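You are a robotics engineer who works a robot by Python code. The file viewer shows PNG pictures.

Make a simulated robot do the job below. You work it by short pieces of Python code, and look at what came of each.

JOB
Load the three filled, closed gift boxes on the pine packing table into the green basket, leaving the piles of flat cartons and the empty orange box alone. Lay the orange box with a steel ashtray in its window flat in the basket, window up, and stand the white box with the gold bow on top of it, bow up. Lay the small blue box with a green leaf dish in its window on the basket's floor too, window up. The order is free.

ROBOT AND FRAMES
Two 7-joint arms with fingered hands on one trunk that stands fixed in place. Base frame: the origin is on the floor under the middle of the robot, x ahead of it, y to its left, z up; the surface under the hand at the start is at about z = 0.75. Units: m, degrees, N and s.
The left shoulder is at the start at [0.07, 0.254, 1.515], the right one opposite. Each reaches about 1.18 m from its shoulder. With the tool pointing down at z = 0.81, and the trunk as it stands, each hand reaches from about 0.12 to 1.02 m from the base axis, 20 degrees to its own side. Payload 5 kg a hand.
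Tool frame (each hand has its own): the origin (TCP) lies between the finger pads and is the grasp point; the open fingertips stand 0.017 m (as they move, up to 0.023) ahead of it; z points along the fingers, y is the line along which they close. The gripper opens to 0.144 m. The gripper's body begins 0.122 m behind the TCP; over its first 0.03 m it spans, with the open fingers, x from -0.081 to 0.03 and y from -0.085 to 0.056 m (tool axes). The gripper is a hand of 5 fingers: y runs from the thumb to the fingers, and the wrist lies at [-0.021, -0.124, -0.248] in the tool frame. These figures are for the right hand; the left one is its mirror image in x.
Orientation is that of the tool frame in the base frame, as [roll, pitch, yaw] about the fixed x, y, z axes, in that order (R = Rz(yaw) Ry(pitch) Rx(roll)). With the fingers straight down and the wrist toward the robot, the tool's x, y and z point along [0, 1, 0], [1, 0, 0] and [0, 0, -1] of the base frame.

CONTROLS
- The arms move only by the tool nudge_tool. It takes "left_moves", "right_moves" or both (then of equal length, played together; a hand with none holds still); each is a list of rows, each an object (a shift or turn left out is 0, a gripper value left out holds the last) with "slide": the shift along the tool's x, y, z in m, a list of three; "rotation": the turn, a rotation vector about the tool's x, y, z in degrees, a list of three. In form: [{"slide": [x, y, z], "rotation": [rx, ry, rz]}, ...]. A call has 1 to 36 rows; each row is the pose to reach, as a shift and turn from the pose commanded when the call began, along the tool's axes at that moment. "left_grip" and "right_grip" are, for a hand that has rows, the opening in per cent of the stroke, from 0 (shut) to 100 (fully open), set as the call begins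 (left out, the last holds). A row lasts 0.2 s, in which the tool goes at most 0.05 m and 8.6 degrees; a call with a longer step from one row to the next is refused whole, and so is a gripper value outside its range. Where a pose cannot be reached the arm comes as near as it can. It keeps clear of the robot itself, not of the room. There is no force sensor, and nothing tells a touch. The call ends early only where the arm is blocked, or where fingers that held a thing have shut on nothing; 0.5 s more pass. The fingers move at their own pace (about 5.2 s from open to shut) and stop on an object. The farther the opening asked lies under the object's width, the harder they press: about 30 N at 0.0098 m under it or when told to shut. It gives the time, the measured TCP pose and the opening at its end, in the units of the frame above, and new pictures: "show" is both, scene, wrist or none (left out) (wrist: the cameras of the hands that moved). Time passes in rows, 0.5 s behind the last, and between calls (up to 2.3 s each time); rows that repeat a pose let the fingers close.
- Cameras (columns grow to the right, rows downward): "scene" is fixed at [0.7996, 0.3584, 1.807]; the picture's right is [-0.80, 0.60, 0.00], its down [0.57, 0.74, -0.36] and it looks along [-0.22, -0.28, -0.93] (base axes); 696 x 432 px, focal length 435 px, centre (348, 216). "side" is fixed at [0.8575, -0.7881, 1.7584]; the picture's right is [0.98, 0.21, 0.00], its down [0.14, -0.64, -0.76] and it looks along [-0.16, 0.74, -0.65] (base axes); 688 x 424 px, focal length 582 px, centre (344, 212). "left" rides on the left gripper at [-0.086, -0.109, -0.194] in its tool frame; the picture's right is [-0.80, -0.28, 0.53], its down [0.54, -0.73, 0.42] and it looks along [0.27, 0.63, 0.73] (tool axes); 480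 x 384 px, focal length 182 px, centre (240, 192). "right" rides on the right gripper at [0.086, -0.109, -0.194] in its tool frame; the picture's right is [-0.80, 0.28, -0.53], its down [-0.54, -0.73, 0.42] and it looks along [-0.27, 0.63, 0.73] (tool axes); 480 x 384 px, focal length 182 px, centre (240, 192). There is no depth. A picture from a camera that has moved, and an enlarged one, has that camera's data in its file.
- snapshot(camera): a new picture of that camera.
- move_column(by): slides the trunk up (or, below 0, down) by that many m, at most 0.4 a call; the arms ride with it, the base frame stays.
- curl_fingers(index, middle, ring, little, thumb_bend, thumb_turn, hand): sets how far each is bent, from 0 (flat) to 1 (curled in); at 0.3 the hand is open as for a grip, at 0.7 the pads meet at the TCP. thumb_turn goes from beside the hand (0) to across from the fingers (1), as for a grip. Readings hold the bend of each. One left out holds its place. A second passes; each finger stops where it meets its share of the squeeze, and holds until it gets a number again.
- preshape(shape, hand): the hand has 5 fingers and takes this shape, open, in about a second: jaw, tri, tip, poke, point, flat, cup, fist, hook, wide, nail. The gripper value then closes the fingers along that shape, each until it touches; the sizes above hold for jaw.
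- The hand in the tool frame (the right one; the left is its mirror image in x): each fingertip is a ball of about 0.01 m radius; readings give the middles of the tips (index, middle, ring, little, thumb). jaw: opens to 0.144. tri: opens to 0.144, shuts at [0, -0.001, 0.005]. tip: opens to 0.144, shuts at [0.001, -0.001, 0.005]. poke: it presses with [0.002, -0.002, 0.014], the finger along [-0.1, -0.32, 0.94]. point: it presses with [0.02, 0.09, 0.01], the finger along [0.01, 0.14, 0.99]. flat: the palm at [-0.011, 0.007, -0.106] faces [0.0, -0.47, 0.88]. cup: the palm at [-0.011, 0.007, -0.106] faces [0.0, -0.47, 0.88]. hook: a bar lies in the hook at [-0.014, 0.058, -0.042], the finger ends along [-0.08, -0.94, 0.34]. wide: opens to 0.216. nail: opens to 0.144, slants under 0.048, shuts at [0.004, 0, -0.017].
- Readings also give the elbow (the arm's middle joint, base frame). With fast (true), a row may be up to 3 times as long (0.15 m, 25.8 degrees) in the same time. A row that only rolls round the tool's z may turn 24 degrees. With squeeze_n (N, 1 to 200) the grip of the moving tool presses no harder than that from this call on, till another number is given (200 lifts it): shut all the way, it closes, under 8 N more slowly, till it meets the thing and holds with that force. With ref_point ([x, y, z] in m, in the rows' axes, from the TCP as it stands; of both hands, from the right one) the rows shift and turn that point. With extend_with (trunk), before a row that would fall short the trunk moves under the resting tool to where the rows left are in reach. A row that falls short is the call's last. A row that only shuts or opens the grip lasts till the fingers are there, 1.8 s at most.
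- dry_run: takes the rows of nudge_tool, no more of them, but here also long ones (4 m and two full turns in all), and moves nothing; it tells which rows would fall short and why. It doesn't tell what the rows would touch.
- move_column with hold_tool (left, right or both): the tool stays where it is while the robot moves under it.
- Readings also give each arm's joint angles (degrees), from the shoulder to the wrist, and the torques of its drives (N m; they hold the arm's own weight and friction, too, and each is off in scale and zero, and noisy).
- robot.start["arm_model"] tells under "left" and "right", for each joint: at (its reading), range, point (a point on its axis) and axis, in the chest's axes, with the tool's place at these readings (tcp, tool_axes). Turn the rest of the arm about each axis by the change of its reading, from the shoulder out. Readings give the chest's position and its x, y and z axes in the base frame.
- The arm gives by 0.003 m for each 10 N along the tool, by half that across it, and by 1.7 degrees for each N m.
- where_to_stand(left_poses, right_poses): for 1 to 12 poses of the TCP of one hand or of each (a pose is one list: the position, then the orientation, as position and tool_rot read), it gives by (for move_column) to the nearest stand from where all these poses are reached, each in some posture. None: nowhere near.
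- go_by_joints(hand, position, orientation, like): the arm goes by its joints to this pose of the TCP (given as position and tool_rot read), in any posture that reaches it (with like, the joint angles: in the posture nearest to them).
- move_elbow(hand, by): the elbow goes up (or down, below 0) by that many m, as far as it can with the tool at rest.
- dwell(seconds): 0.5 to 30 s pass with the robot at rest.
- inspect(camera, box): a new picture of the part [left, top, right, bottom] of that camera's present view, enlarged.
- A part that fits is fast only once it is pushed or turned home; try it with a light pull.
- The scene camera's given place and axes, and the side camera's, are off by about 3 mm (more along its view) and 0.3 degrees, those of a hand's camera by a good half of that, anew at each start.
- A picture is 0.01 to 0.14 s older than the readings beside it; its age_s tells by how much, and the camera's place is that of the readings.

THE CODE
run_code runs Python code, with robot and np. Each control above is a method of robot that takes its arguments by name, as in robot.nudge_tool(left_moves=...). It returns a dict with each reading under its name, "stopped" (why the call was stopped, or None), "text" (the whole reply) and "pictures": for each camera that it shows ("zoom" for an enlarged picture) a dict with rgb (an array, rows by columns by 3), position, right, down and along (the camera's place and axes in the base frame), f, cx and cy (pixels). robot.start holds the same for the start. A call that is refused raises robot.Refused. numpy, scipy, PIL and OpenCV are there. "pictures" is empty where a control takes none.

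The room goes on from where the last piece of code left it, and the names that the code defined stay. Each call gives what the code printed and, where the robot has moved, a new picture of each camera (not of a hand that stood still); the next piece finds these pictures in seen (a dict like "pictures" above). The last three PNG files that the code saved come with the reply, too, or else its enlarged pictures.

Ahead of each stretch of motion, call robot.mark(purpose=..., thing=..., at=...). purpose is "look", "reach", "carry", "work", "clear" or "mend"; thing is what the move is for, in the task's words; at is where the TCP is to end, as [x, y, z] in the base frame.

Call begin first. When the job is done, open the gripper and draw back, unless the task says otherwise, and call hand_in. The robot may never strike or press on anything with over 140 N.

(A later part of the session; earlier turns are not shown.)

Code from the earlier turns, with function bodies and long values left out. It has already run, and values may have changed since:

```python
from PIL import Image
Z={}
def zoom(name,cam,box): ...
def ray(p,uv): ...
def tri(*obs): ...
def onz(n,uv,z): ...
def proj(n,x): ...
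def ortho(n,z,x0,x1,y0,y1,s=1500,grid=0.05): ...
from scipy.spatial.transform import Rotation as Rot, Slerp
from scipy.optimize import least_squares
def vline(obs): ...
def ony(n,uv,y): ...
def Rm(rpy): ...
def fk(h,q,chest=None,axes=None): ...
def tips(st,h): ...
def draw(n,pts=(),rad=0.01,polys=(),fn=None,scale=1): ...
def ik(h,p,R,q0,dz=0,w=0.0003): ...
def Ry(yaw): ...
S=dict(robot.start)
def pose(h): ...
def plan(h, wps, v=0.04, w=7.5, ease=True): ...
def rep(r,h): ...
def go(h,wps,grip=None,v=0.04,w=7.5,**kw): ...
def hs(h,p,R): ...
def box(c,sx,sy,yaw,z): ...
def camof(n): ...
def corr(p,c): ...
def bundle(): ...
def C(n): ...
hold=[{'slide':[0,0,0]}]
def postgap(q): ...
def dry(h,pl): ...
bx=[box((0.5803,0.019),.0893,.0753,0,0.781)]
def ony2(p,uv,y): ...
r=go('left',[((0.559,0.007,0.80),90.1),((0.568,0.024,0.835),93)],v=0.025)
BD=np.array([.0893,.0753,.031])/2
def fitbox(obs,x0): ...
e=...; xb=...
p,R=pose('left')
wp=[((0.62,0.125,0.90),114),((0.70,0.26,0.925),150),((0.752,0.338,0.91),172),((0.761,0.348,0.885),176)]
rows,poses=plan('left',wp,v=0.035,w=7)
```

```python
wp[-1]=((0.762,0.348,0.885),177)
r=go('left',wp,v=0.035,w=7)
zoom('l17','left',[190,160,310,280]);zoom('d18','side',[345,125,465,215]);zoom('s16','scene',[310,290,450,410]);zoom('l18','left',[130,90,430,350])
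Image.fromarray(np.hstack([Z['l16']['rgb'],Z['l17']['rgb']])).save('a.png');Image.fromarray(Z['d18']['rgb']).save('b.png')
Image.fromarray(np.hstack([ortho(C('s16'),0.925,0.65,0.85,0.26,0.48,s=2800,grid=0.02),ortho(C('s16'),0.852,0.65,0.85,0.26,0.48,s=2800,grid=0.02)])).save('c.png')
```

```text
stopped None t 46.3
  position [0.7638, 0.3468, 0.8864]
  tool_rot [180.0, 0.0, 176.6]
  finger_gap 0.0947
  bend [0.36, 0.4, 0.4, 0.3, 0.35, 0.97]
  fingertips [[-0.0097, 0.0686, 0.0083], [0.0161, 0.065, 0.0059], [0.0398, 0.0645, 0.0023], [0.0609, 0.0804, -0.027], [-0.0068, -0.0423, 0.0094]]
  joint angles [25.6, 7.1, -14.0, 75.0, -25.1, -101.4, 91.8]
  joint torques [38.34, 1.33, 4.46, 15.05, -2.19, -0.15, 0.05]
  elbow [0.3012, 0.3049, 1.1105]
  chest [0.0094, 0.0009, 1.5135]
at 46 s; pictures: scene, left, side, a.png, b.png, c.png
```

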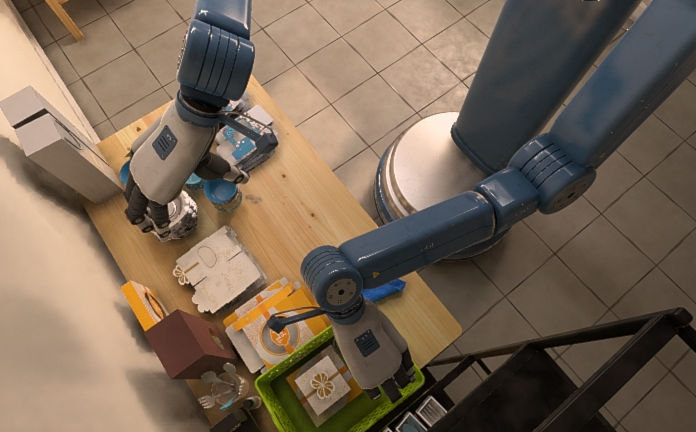

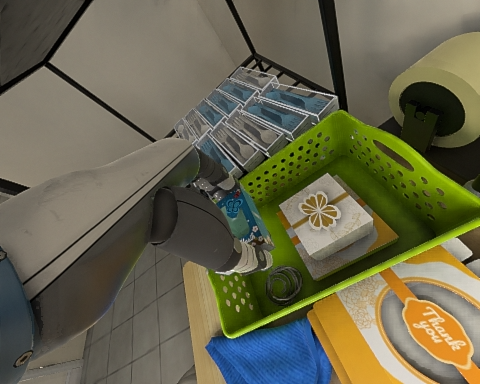

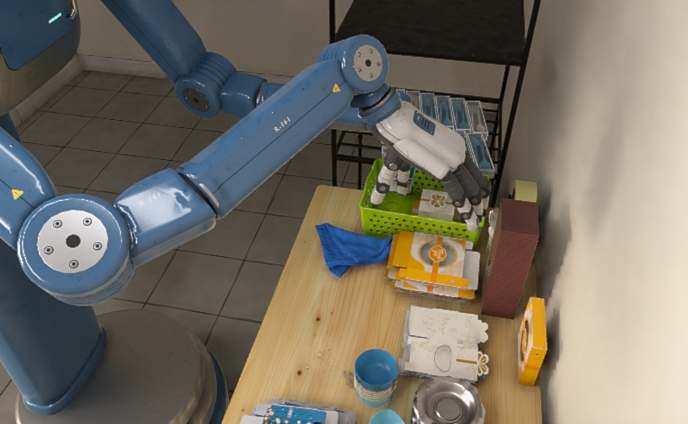

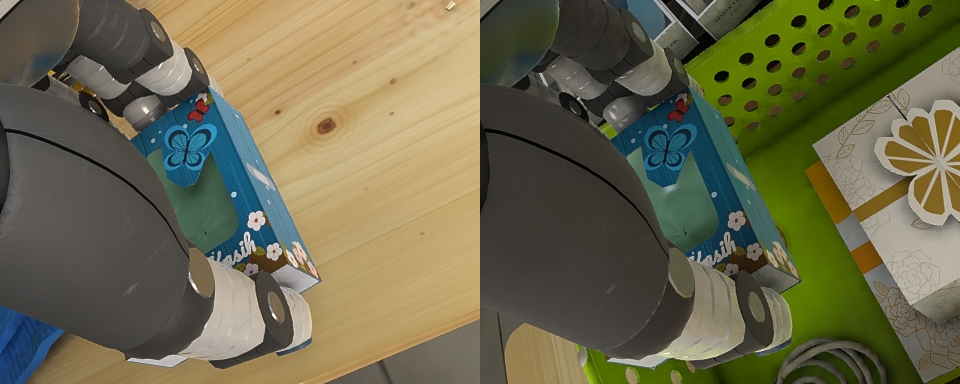

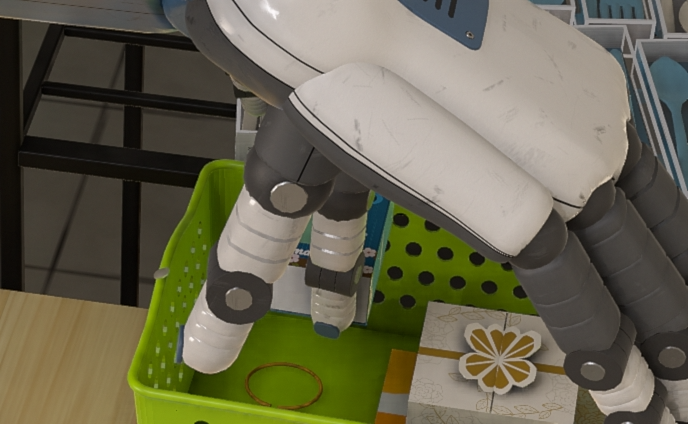

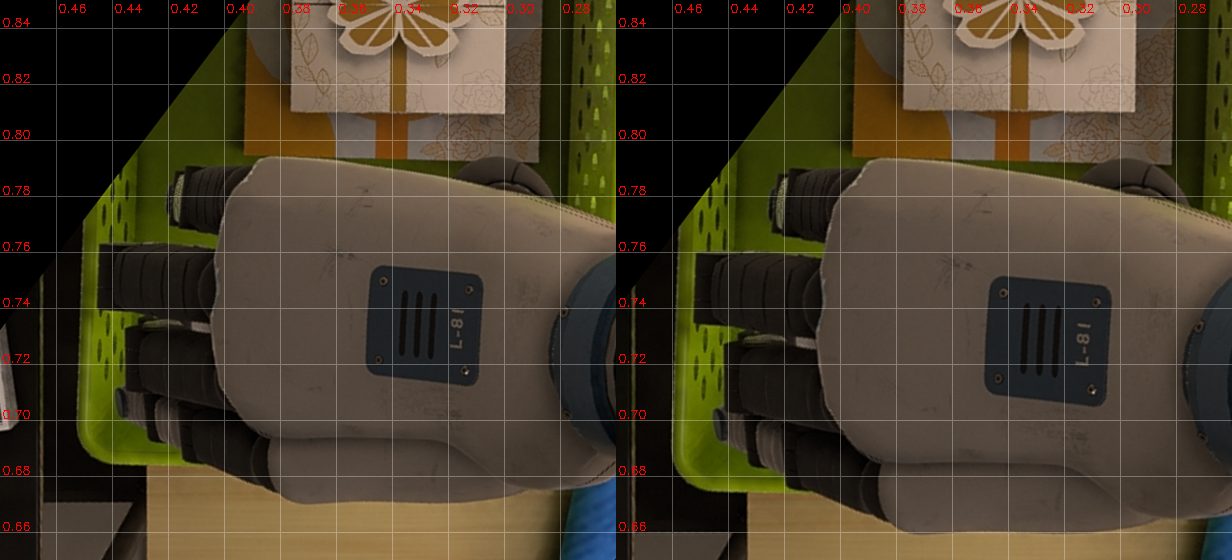

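```python
r=go('left',[((0.7625,0.3475,0.7755),176.8)],v=0.022)
zoom('l19','left',[190,160,310,280]);zoom('s17','scene',[235,290,445,432]);zoom('l20','left',[130,90,430,350])
Image.fromarray(np.hstack([Z['l17']['rgb'],Z['l19']['rgb']])).save('a.png');Image.fromarray(Z['s17']['rgb']).save('b.png');draw('l20',fn='c.png',scale=2)
```

```text
stopped None t 48.4
  position [0.7634, 0.3478, 0.7768]
  tool_rot [-179.9, 0.2, 177.1]
  finger_gap 0.0947
  bend [0.36, 0.4, 0.4, 0.3, 0.35, 0.97]
  fingertips [[-0.0097, 0.0686, 0.0083], [0.0156, 0.0646, 0.0052], [0.0398, 0.0645, 0.0023], [0.0609, 0.0804, -0.027], [-0.0068, -0.0423, 0.0094]]
  joint angles [26.1, 4.9, -13.6, 59.0, -26.4, -88.2, 99.0]
  joint torques [35.17, -0.1, 3.18, 13.47, -1.51, -0.44, -0.03]
  elbow [0.3097, 0.284, 1.1109]
  chest [0.009, 0.0006, 1.5136]
at 49 s; pictures: scene, left, side, a.png, b.png, c.png
```

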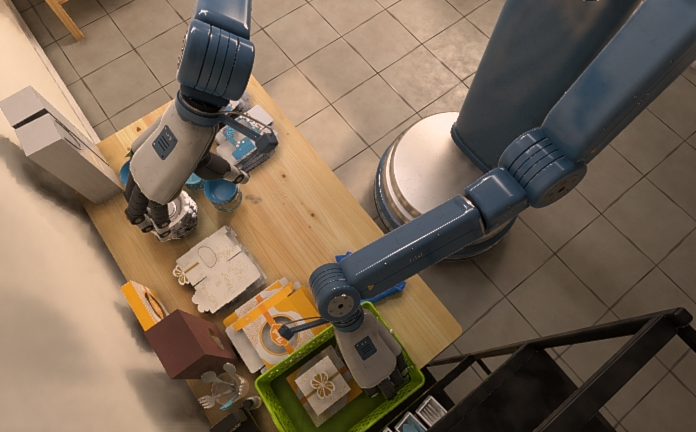

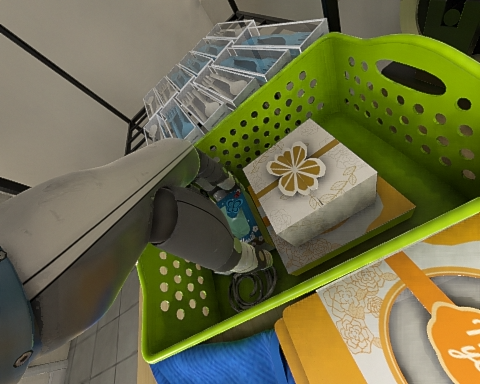

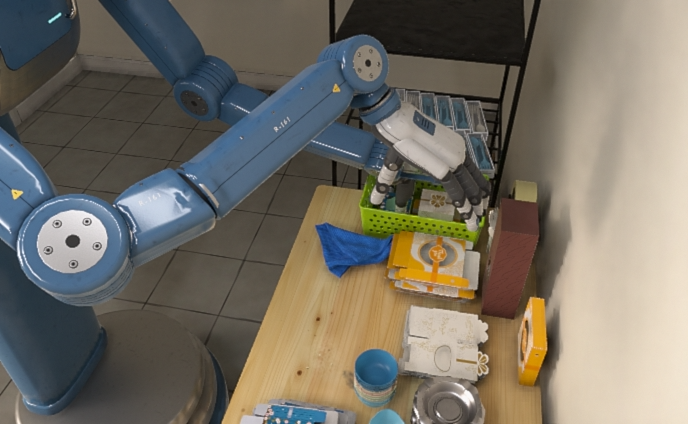

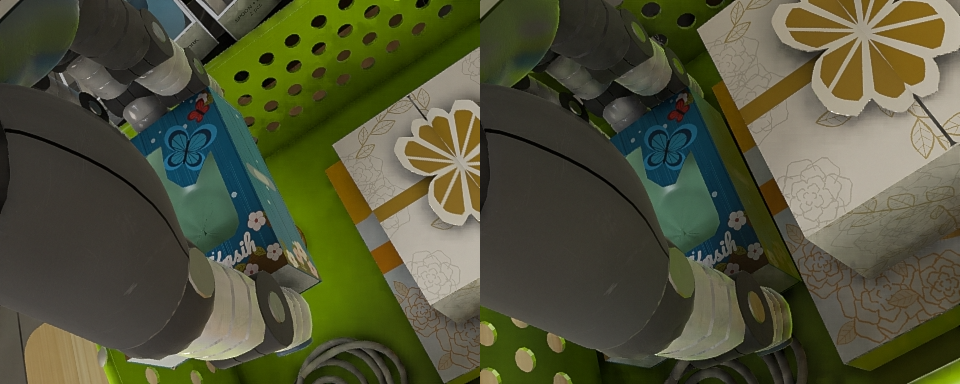

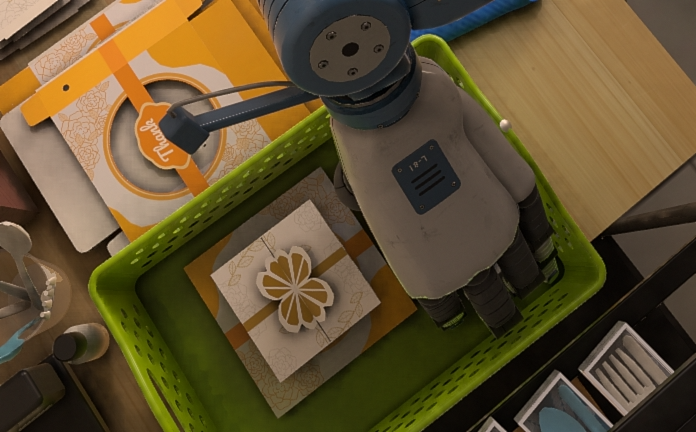

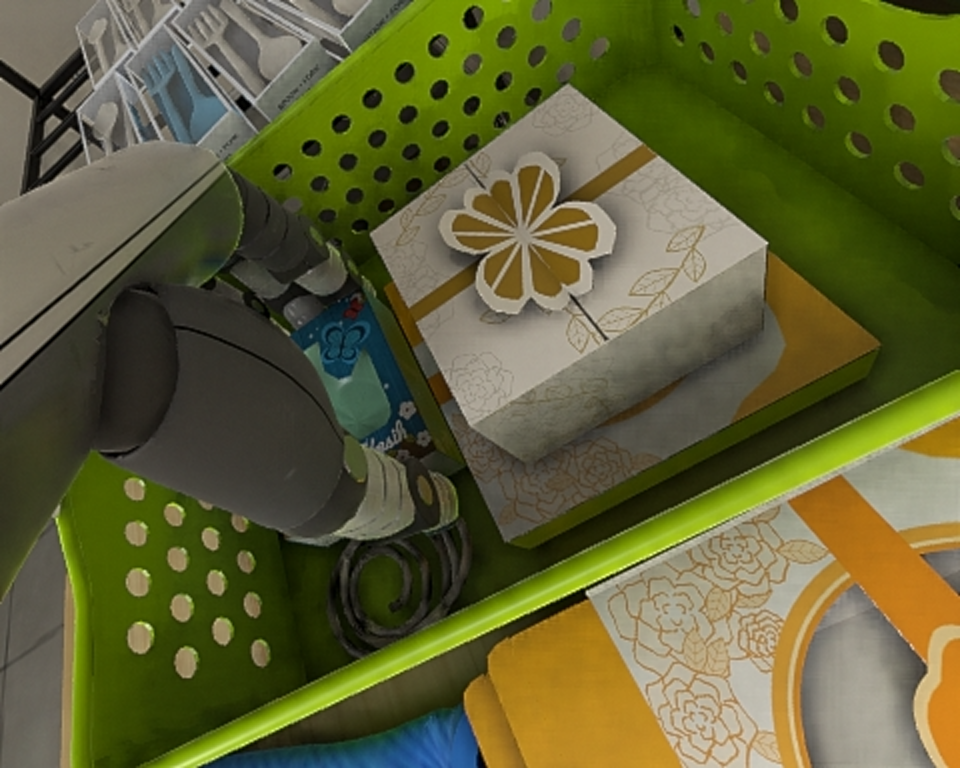

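```python
r=robot.nudge_tool(left_moves=[{'slide':[0,0,0.002]}]);rep(r,'left')
robot.mark(purpose='clear',thing='small blue box with the leaf dish',at=[0.64,0.30,0.95])
r=robot.nudge_tool(left_moves=hold,left_grip=80);rep(r,'left')
zoom('l21','left',[190,160,310,280]);zoom('s18','scene',[235,290,445,432]);zoom('l22','left',[130,90,430,350])
Image.fromarray(np.clip(np.hstack([Z['l19']['rgb'],Z['l21']['rgb']])*1.6,0,255).astype(np.uint8)).save('a.png');Image.fromarray(Z['s18']['rgb']).save('b.png');draw('l22',fn='c.png',scale=2)
```

```text
stopped None t 50.2
  position [0.7645, 0.3472, 0.776]
  tool_rot [-179.7, 0.1, 177.1]
  finger_gap 0.0947
  bend [0.36, 0.4, 0.4, 0.3, 0.35, 0.97]
  fingertips [[-0.0097, 0.0686, 0.0083], [0.0156, 0.0646, 0.0052], [0.0398, 0.0645, 0.0023], [0.0609, 0.0804, -0.027], [-0.0063, -0.0422, 0.0094]]
  joint angles [26.1, 4.9, -13.5, 59.0, -26.3, -88.1, 99.0]
  joint torques [33.92, -0.46, 4.13, 11.89, -1.27, -0.35, -0.07]
  elbow [0.3097, 0.284, 1.1109]
  chest [0.0089, 0.0006, 1.5136]
stopped None t 51.8
  position [0.7624, 0.3473, 0.7738]
  tool_rot [-179.8, 0.2, 177.1]
  finger_gap 0.113
  bend [0.37, 0.38, 0.38, 0.38, 0.39, 0.99]
  fingertips [[-0.0081, 0.0681, 0.0062], [0.0151, 0.0671, 0.0053], [0.0395, 0.0678, -0.0003], [0.0613, 0.07, -0.0211], [-0.0008, -0.0683, 0.0047]]
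  joint angles [26.2, 4.9, -13.6, 58.6, -26.5, -87.9, 99.2]
  joint torques [37.78, 0.26, 3.82, 13.96, -2.06, -0.42, -0.06]
  elbow [0.3075, 0.2838, 1.1105]
  chest [0.0094, 0.0007, 1.5135]
at 52 s; pictures: scene, left, side, a.png, b.png, c.png
```

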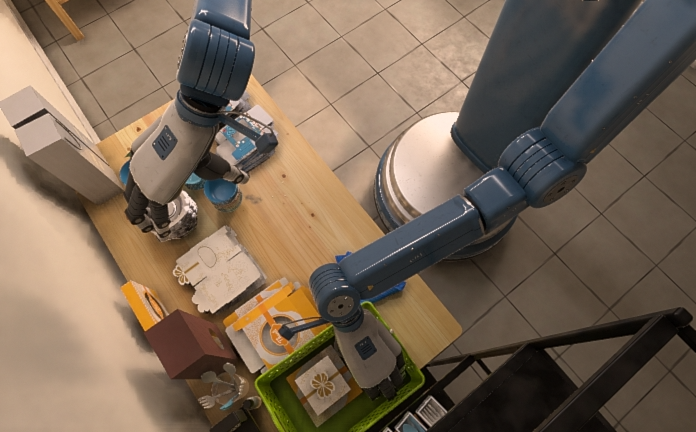

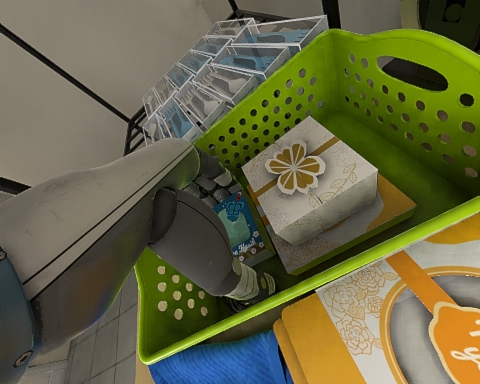

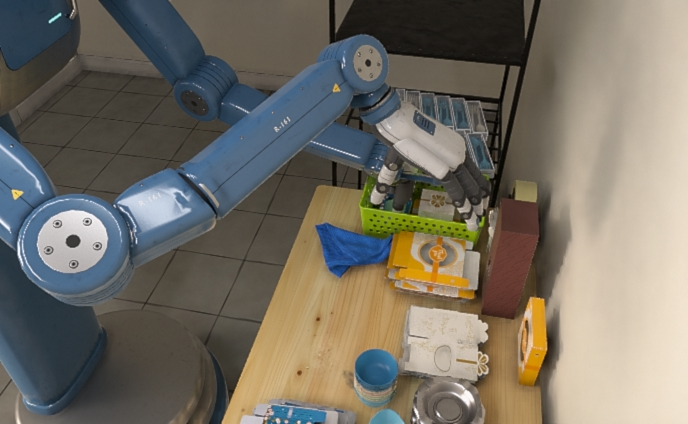

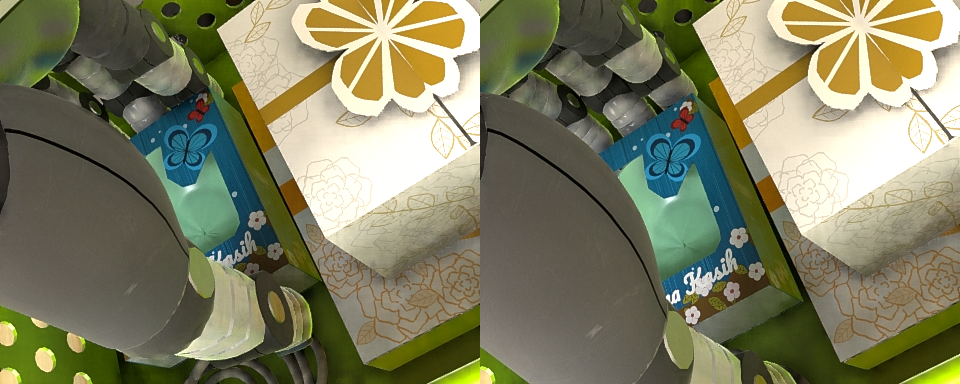

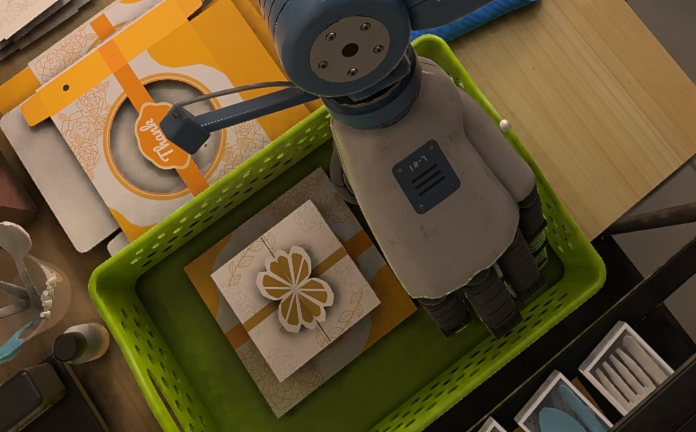

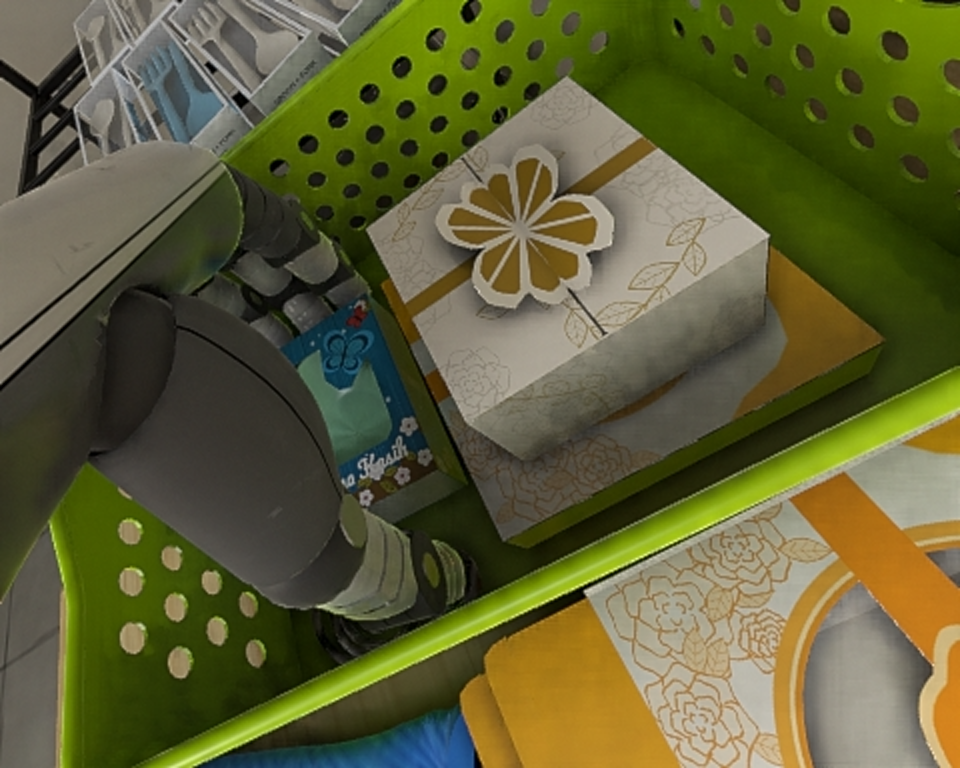

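```python
zoom('l23','left',[205,170,305,315]);zoom('d19','side',[355,175,445,240])
br=lambda im,g:np.clip(255*(im/255.)**g,0,255).astype(np.uint8)
Image.fromarray(br(draw('l23',scale=2.5),0.6)).save('a.png');Image.fromarray(br(draw('d19',scale=1.5),0.7)).save('b.png')
Image.fromarray(br(np.hstack([ortho(C(n),0.758,0.67,0.81,0.24,0.35,s=3500,grid=0.02) for n in('l3','l20','l23')]),0.6)).save('c.png')
```

```text
at 52 s; pictures: a.png, b.png, c.png
```

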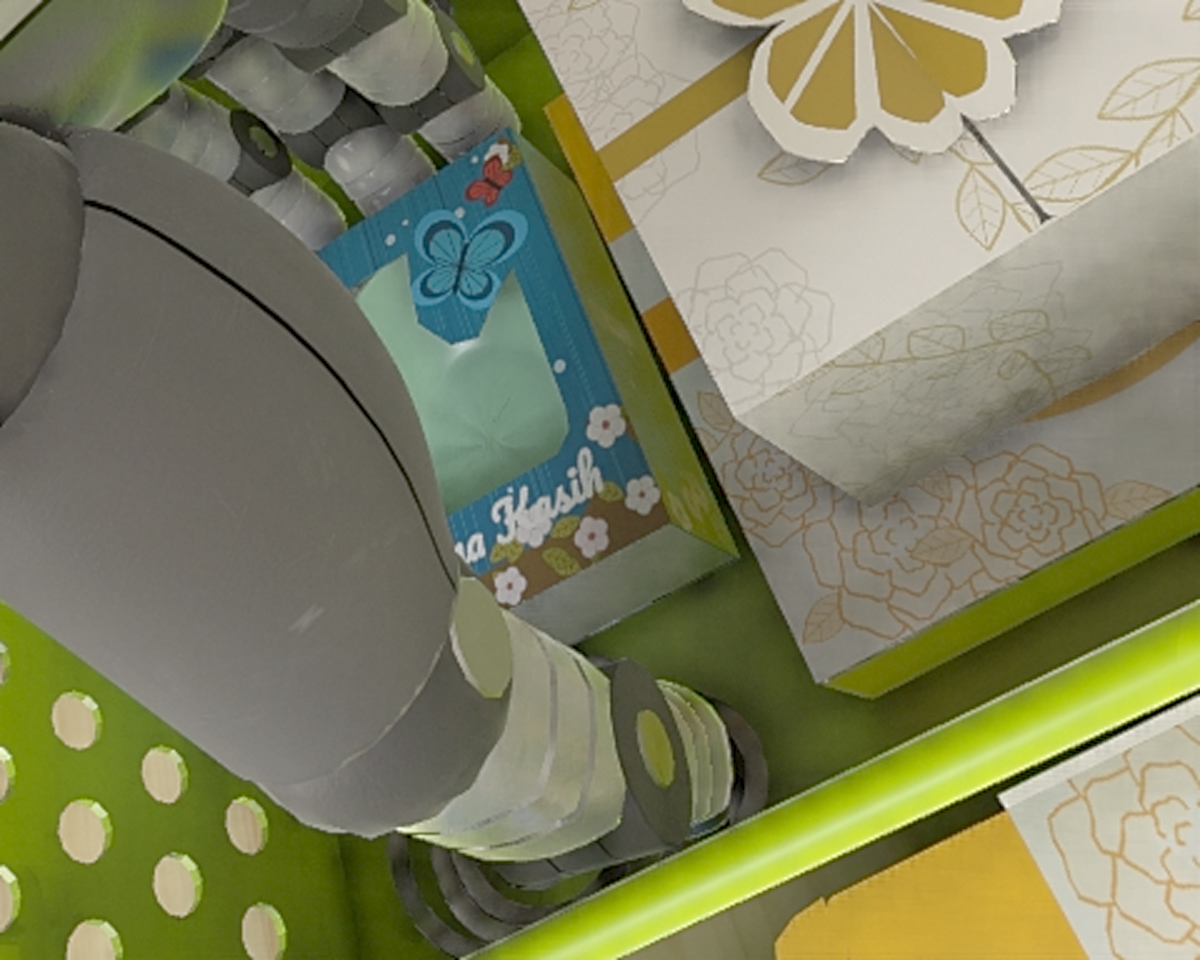

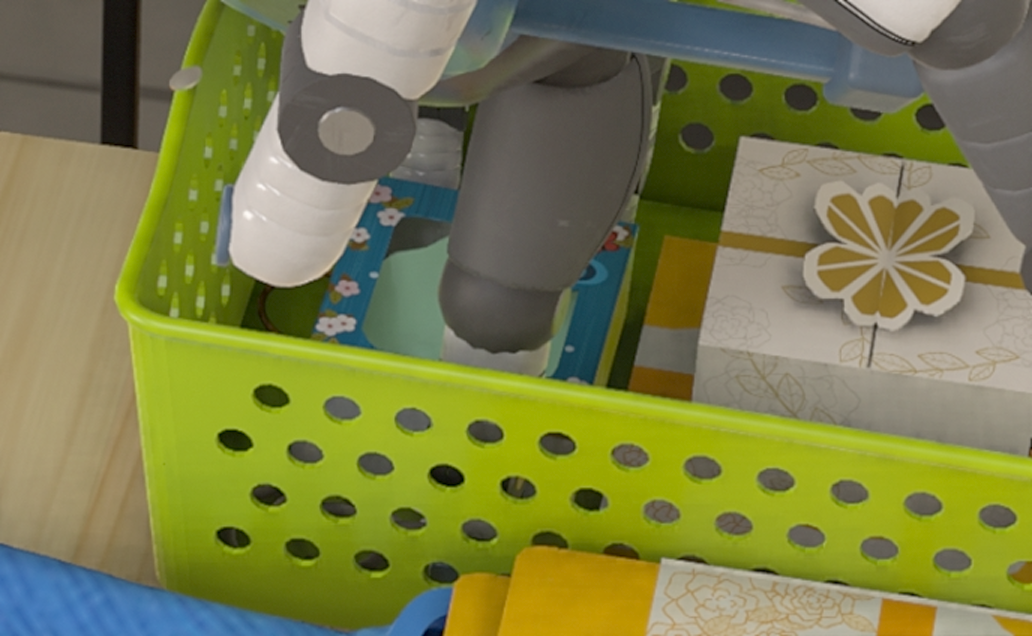

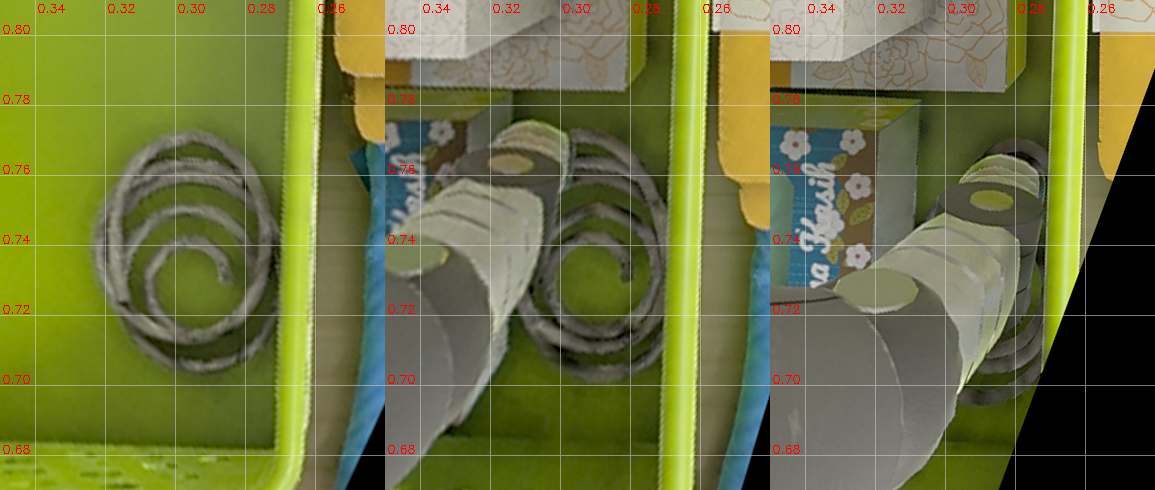

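```python
a=lambda u,v,s:(u/s,v/s)
xb,e=fitbox([('l23',(1,-1,1),a(514,128,2.5)),('l23',(-1,-1,1),a(671,522,2.5)),('l23',(-1,-1,-1),a(738,556,2.5)),('d19',(1,-1,1),a(637,225,1.5))],[.745,.355,.77,0,0,88])
print(xb.round(4),e)
wp=[((0.7625,0.3485,0.83),177),((0.755,0.343,0.895),174),((0.68,0.31,0.95),150),((0.56,0.26,1.0),120)]
rows,poses=plan('left',wp);print(np.round([p for p,R in poses],3));print(robot.dry_run(left_moves=rows)['text'])
for p,R in poses:
    c,r_=hs('left',p,R);print('post',round((np.linalg.norm(c[:,:2]-[0.555,0.485],axis=1)-r_).min()-0.012,3),'cam',c[-1].round(2))
```

```text
[ 0.7453  0.3562  0.7689  1.916  -0.4411 86.5079] 0.2987749754292963
[[0.762 0.348 0.786]
 [0.762 0.348 0.815]
 [0.762 0.348 0.852]
 [0.756 0.344 0.889]
 [0.739 0.335 0.917]
 [0.718 0.326 0.931]
 [0.695 0.317 0.942]
 [0.671 0.306 0.955]
 [0.645 0.295 0.968]
 [0.618 0.284 0.98 ]
 [0.588 0.272 0.991]
 [0.568 0.263 0.998]
 [0.56  0.26  1.   ]]
every row is in reach
left fingertips at the last pose, as now bent (base frame): [[0.622, 0.287, 0.993], [0.61, 0.307, 0.994], [0.599, 0.328, 0.999], [0.589, 0.348, 1.021], [0.5, 0.226, 0.995]]
post 0.138 cam [0.84 0.23 0.99]
post 0.138 cam [0.84 0.23 1.01]
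post 0.138 cam [0.84 0.23 1.05]
post 0.136 cam [0.83 0.22 1.09]
post 0.13 cam [0.8  0.21 1.12]
post 0.123 cam [0.76 0.19 1.13]
post 0.115 cam [0.72 0.18 1.14]
post 0.109 cam [0.68 0.16 1.15]
post 0.106 cam [0.64 0.15 1.17]
post 0.106 cam [0.59 0.14 1.18]
post 0.11 cam [0.55 0.13 1.19]
post 0.115 cam [0.52 0.13 1.2 ]
post 0.117 cam [0.5  0.13 1.2 ]
at 52 s; pictures: scene, side
```

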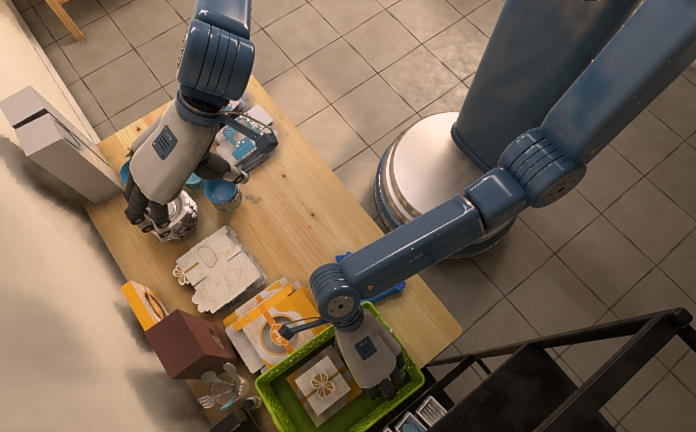

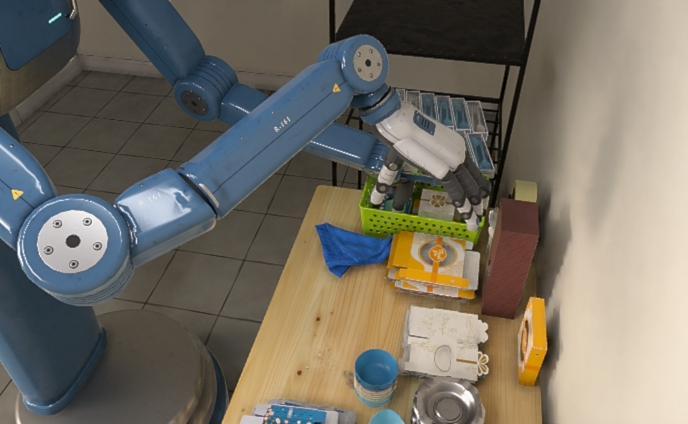

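```python
robot.mark(purpose='clear',thing='small blue box with the leaf dish',at=[0.56,0.26,1.0])
r=go('left',wp,v=0.035)
zoom('s20','scene',[235,290,445,432]);zoom('d20','side',[345,150,505,255]);zoom('l24','left',[200,60,420,280])
```

```text
stopped None t 54.8
  position [0.5595, 0.2609, 1.0001]
  tool_rot [179.7, -0.1, 120.2]
  finger_gap 0.1163
  bend [0.38, 0.38, 0.38, 0.38, 0.38, 0.98]
  fingertips [[-0.0081, 0.0681, 0.0062], [0.0162, 0.0667, 0.0052], [0.0395, 0.069, 0.0008], [0.0613, 0.07, -0.0211], [-0.0003, -0.0688, 0.0046]]
  joint angles [0.5, 25.9, -22.8, 129.0, -7.8, -98.1, 57.0]
  joint torques [18.73, 5.86, 10.37, 13.35, -1.67, 1.26, -0.04]
  elbow [0.1082, 0.4477, 1.0911]
  chest [0.0061, 0.0013, 1.5135]
at 55 s; pictures: scene, left, side, 138_zoom.png, 139_zoom.png, 140_zoom.png
```

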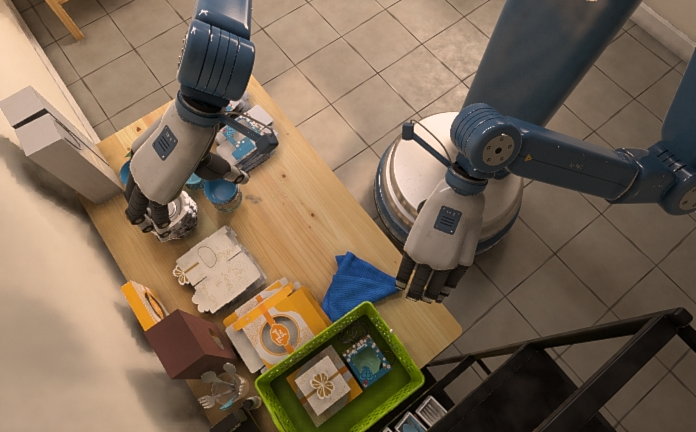

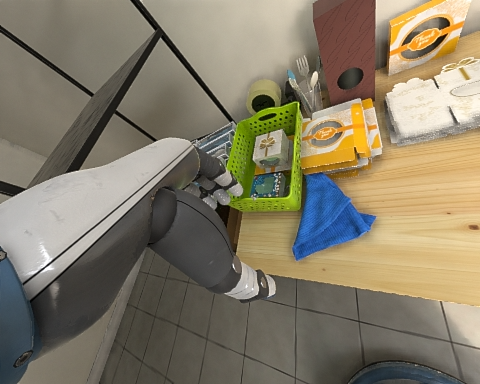

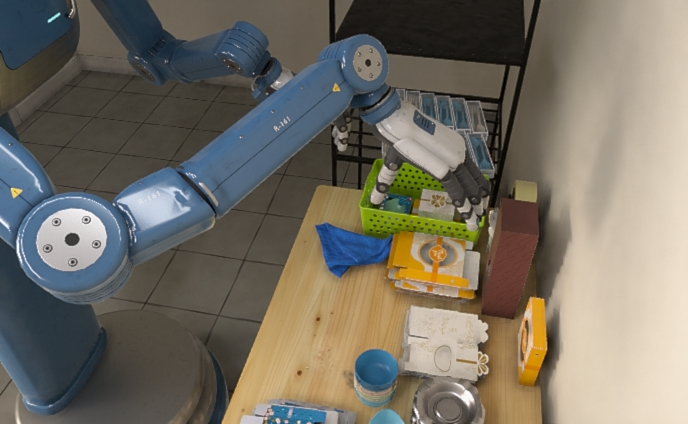

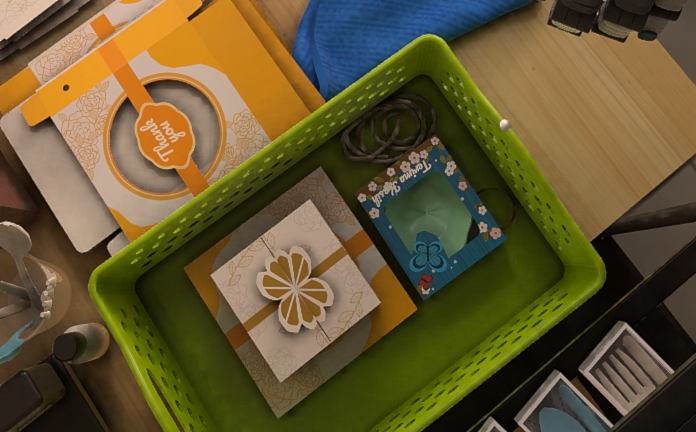

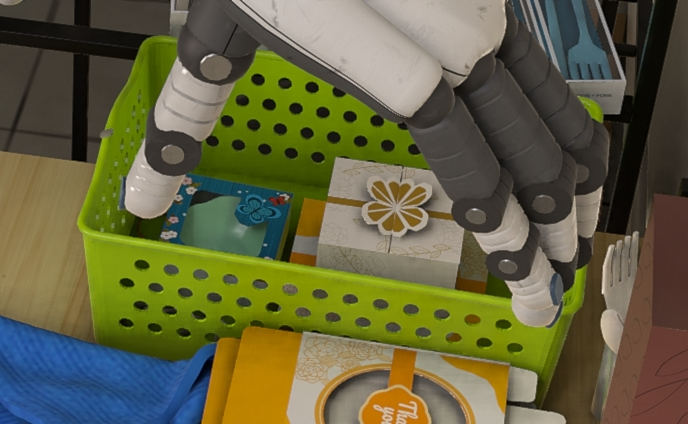

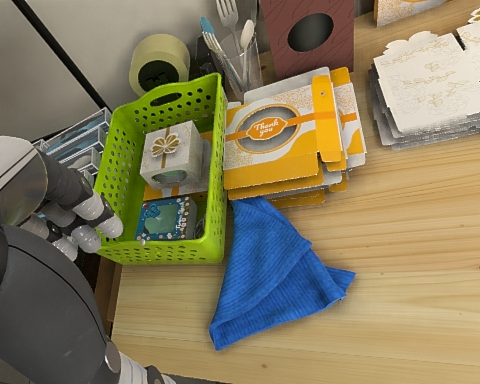

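```python
zoom('s21','scene',[320,315,420,395]);zoom('l25','left',[240,120,320,210])
xb,e=fitbox([('s20',(1,-1,1),(423,301)),('s20',(-1,-1,1),(354,194)),('s20',(-1,1,1),(436,134)),('s20',(1,1,1),(507,238)),('d20',(1,-1,1),(292,193)),('l24',(-1,-1,1),(190,196)),('l24',(1,-1,1),(142,201))],[.745,.355,.77,0,0,88]);print(xb.round(4),e)
print('band',onz(C('s20'),(490,213),0.755),'was',onz(C('s10'),(466,243),0.755));print('coil',onz(C('s20'),(389,130),0.758),'was',onz(C('s10'),(391,145),0.758))
Image.fromarray(br(draw(C('s21'),polys=[box(xb,.0893,.0753,xb[5],0.7845)],scale=1.5),0.65)).save('a.png')
Image.fromarray(br(draw(C('l25'),polys=[box(xb,.0893,.0753,xb[5],0.7845)],scale=2),0.8)).save('b.png')
Image.fromarray(np.vstack([np.hstack([Z['scene0']['rgb'][:424,:688],seen['scene']['rgb'][:424,:688]]),np.hstack([Z['side0']['rgb'],seen['side']['rgb']])])).save('c.png')
```

```text
[ 0.7476  0.3533  0.7683 -2.5076 -0.616  87.4982] 1.3063106849183441
band [0.7081 0.3788 0.755 ] was [0.736  0.3846 0.755 ]
coil [0.7322 0.2843 0.758 ] was [0.7378 0.2941 0.758 ]
at 55 s; pictures: a.png, b.png, c.png
```

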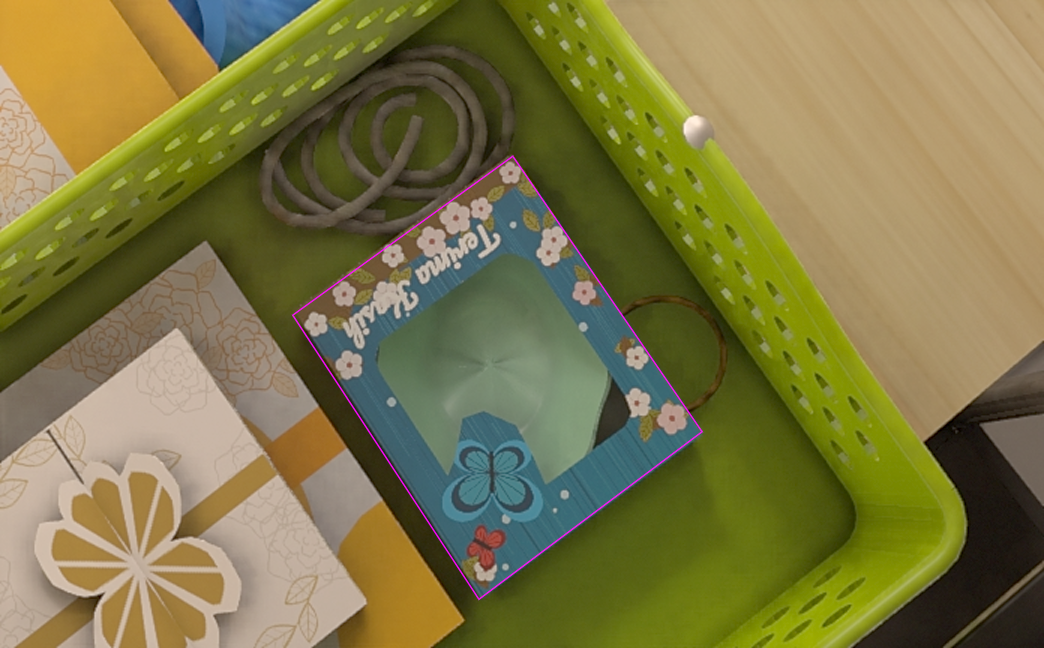

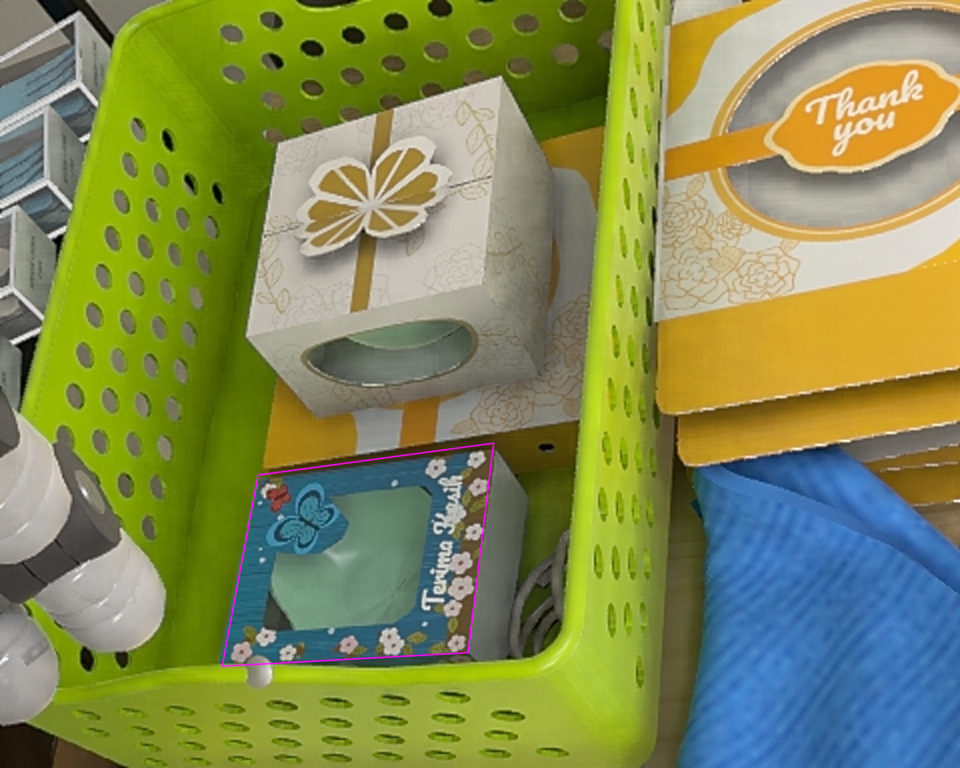

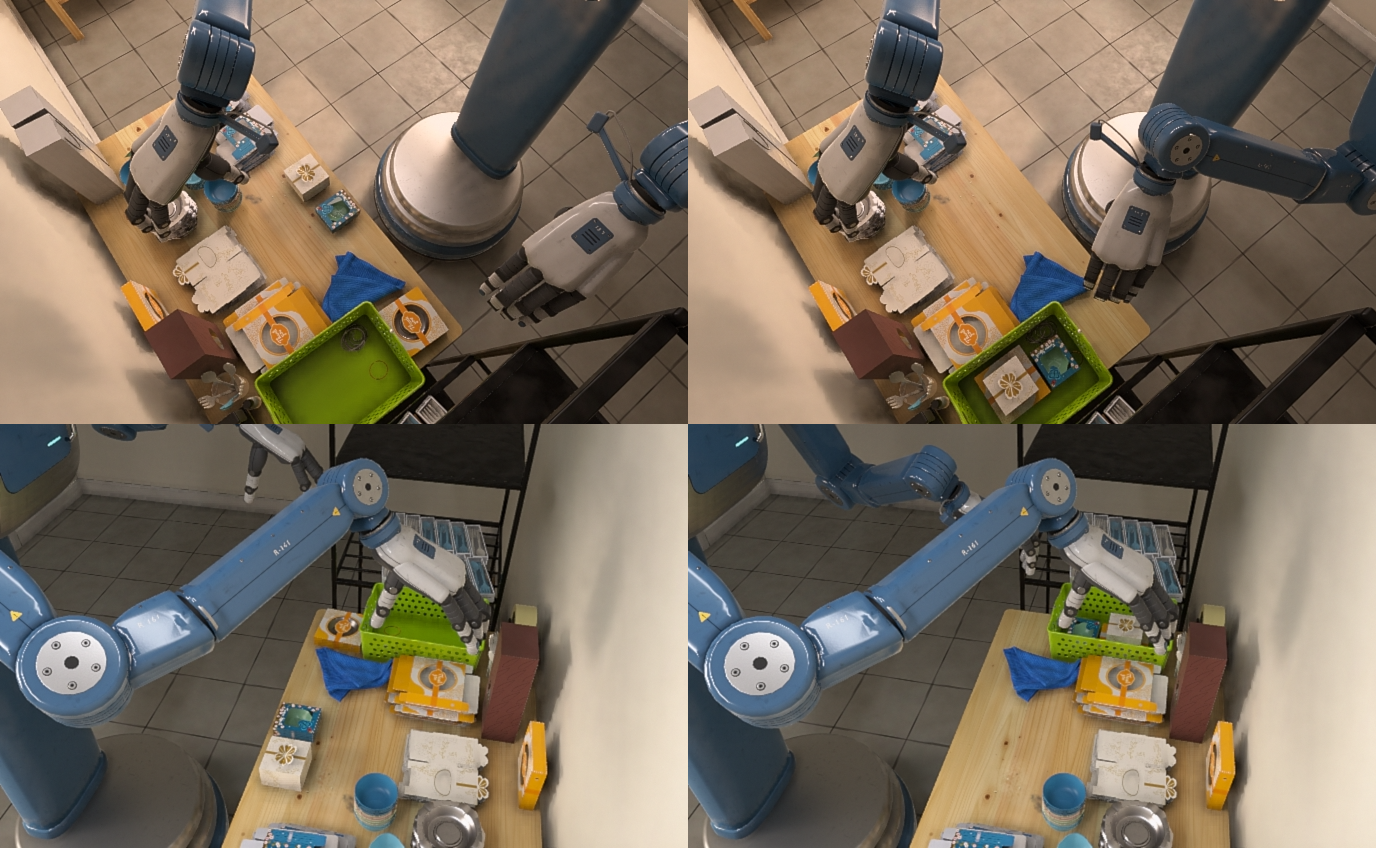

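Request:
hand_in()

```text
Handed in.
```

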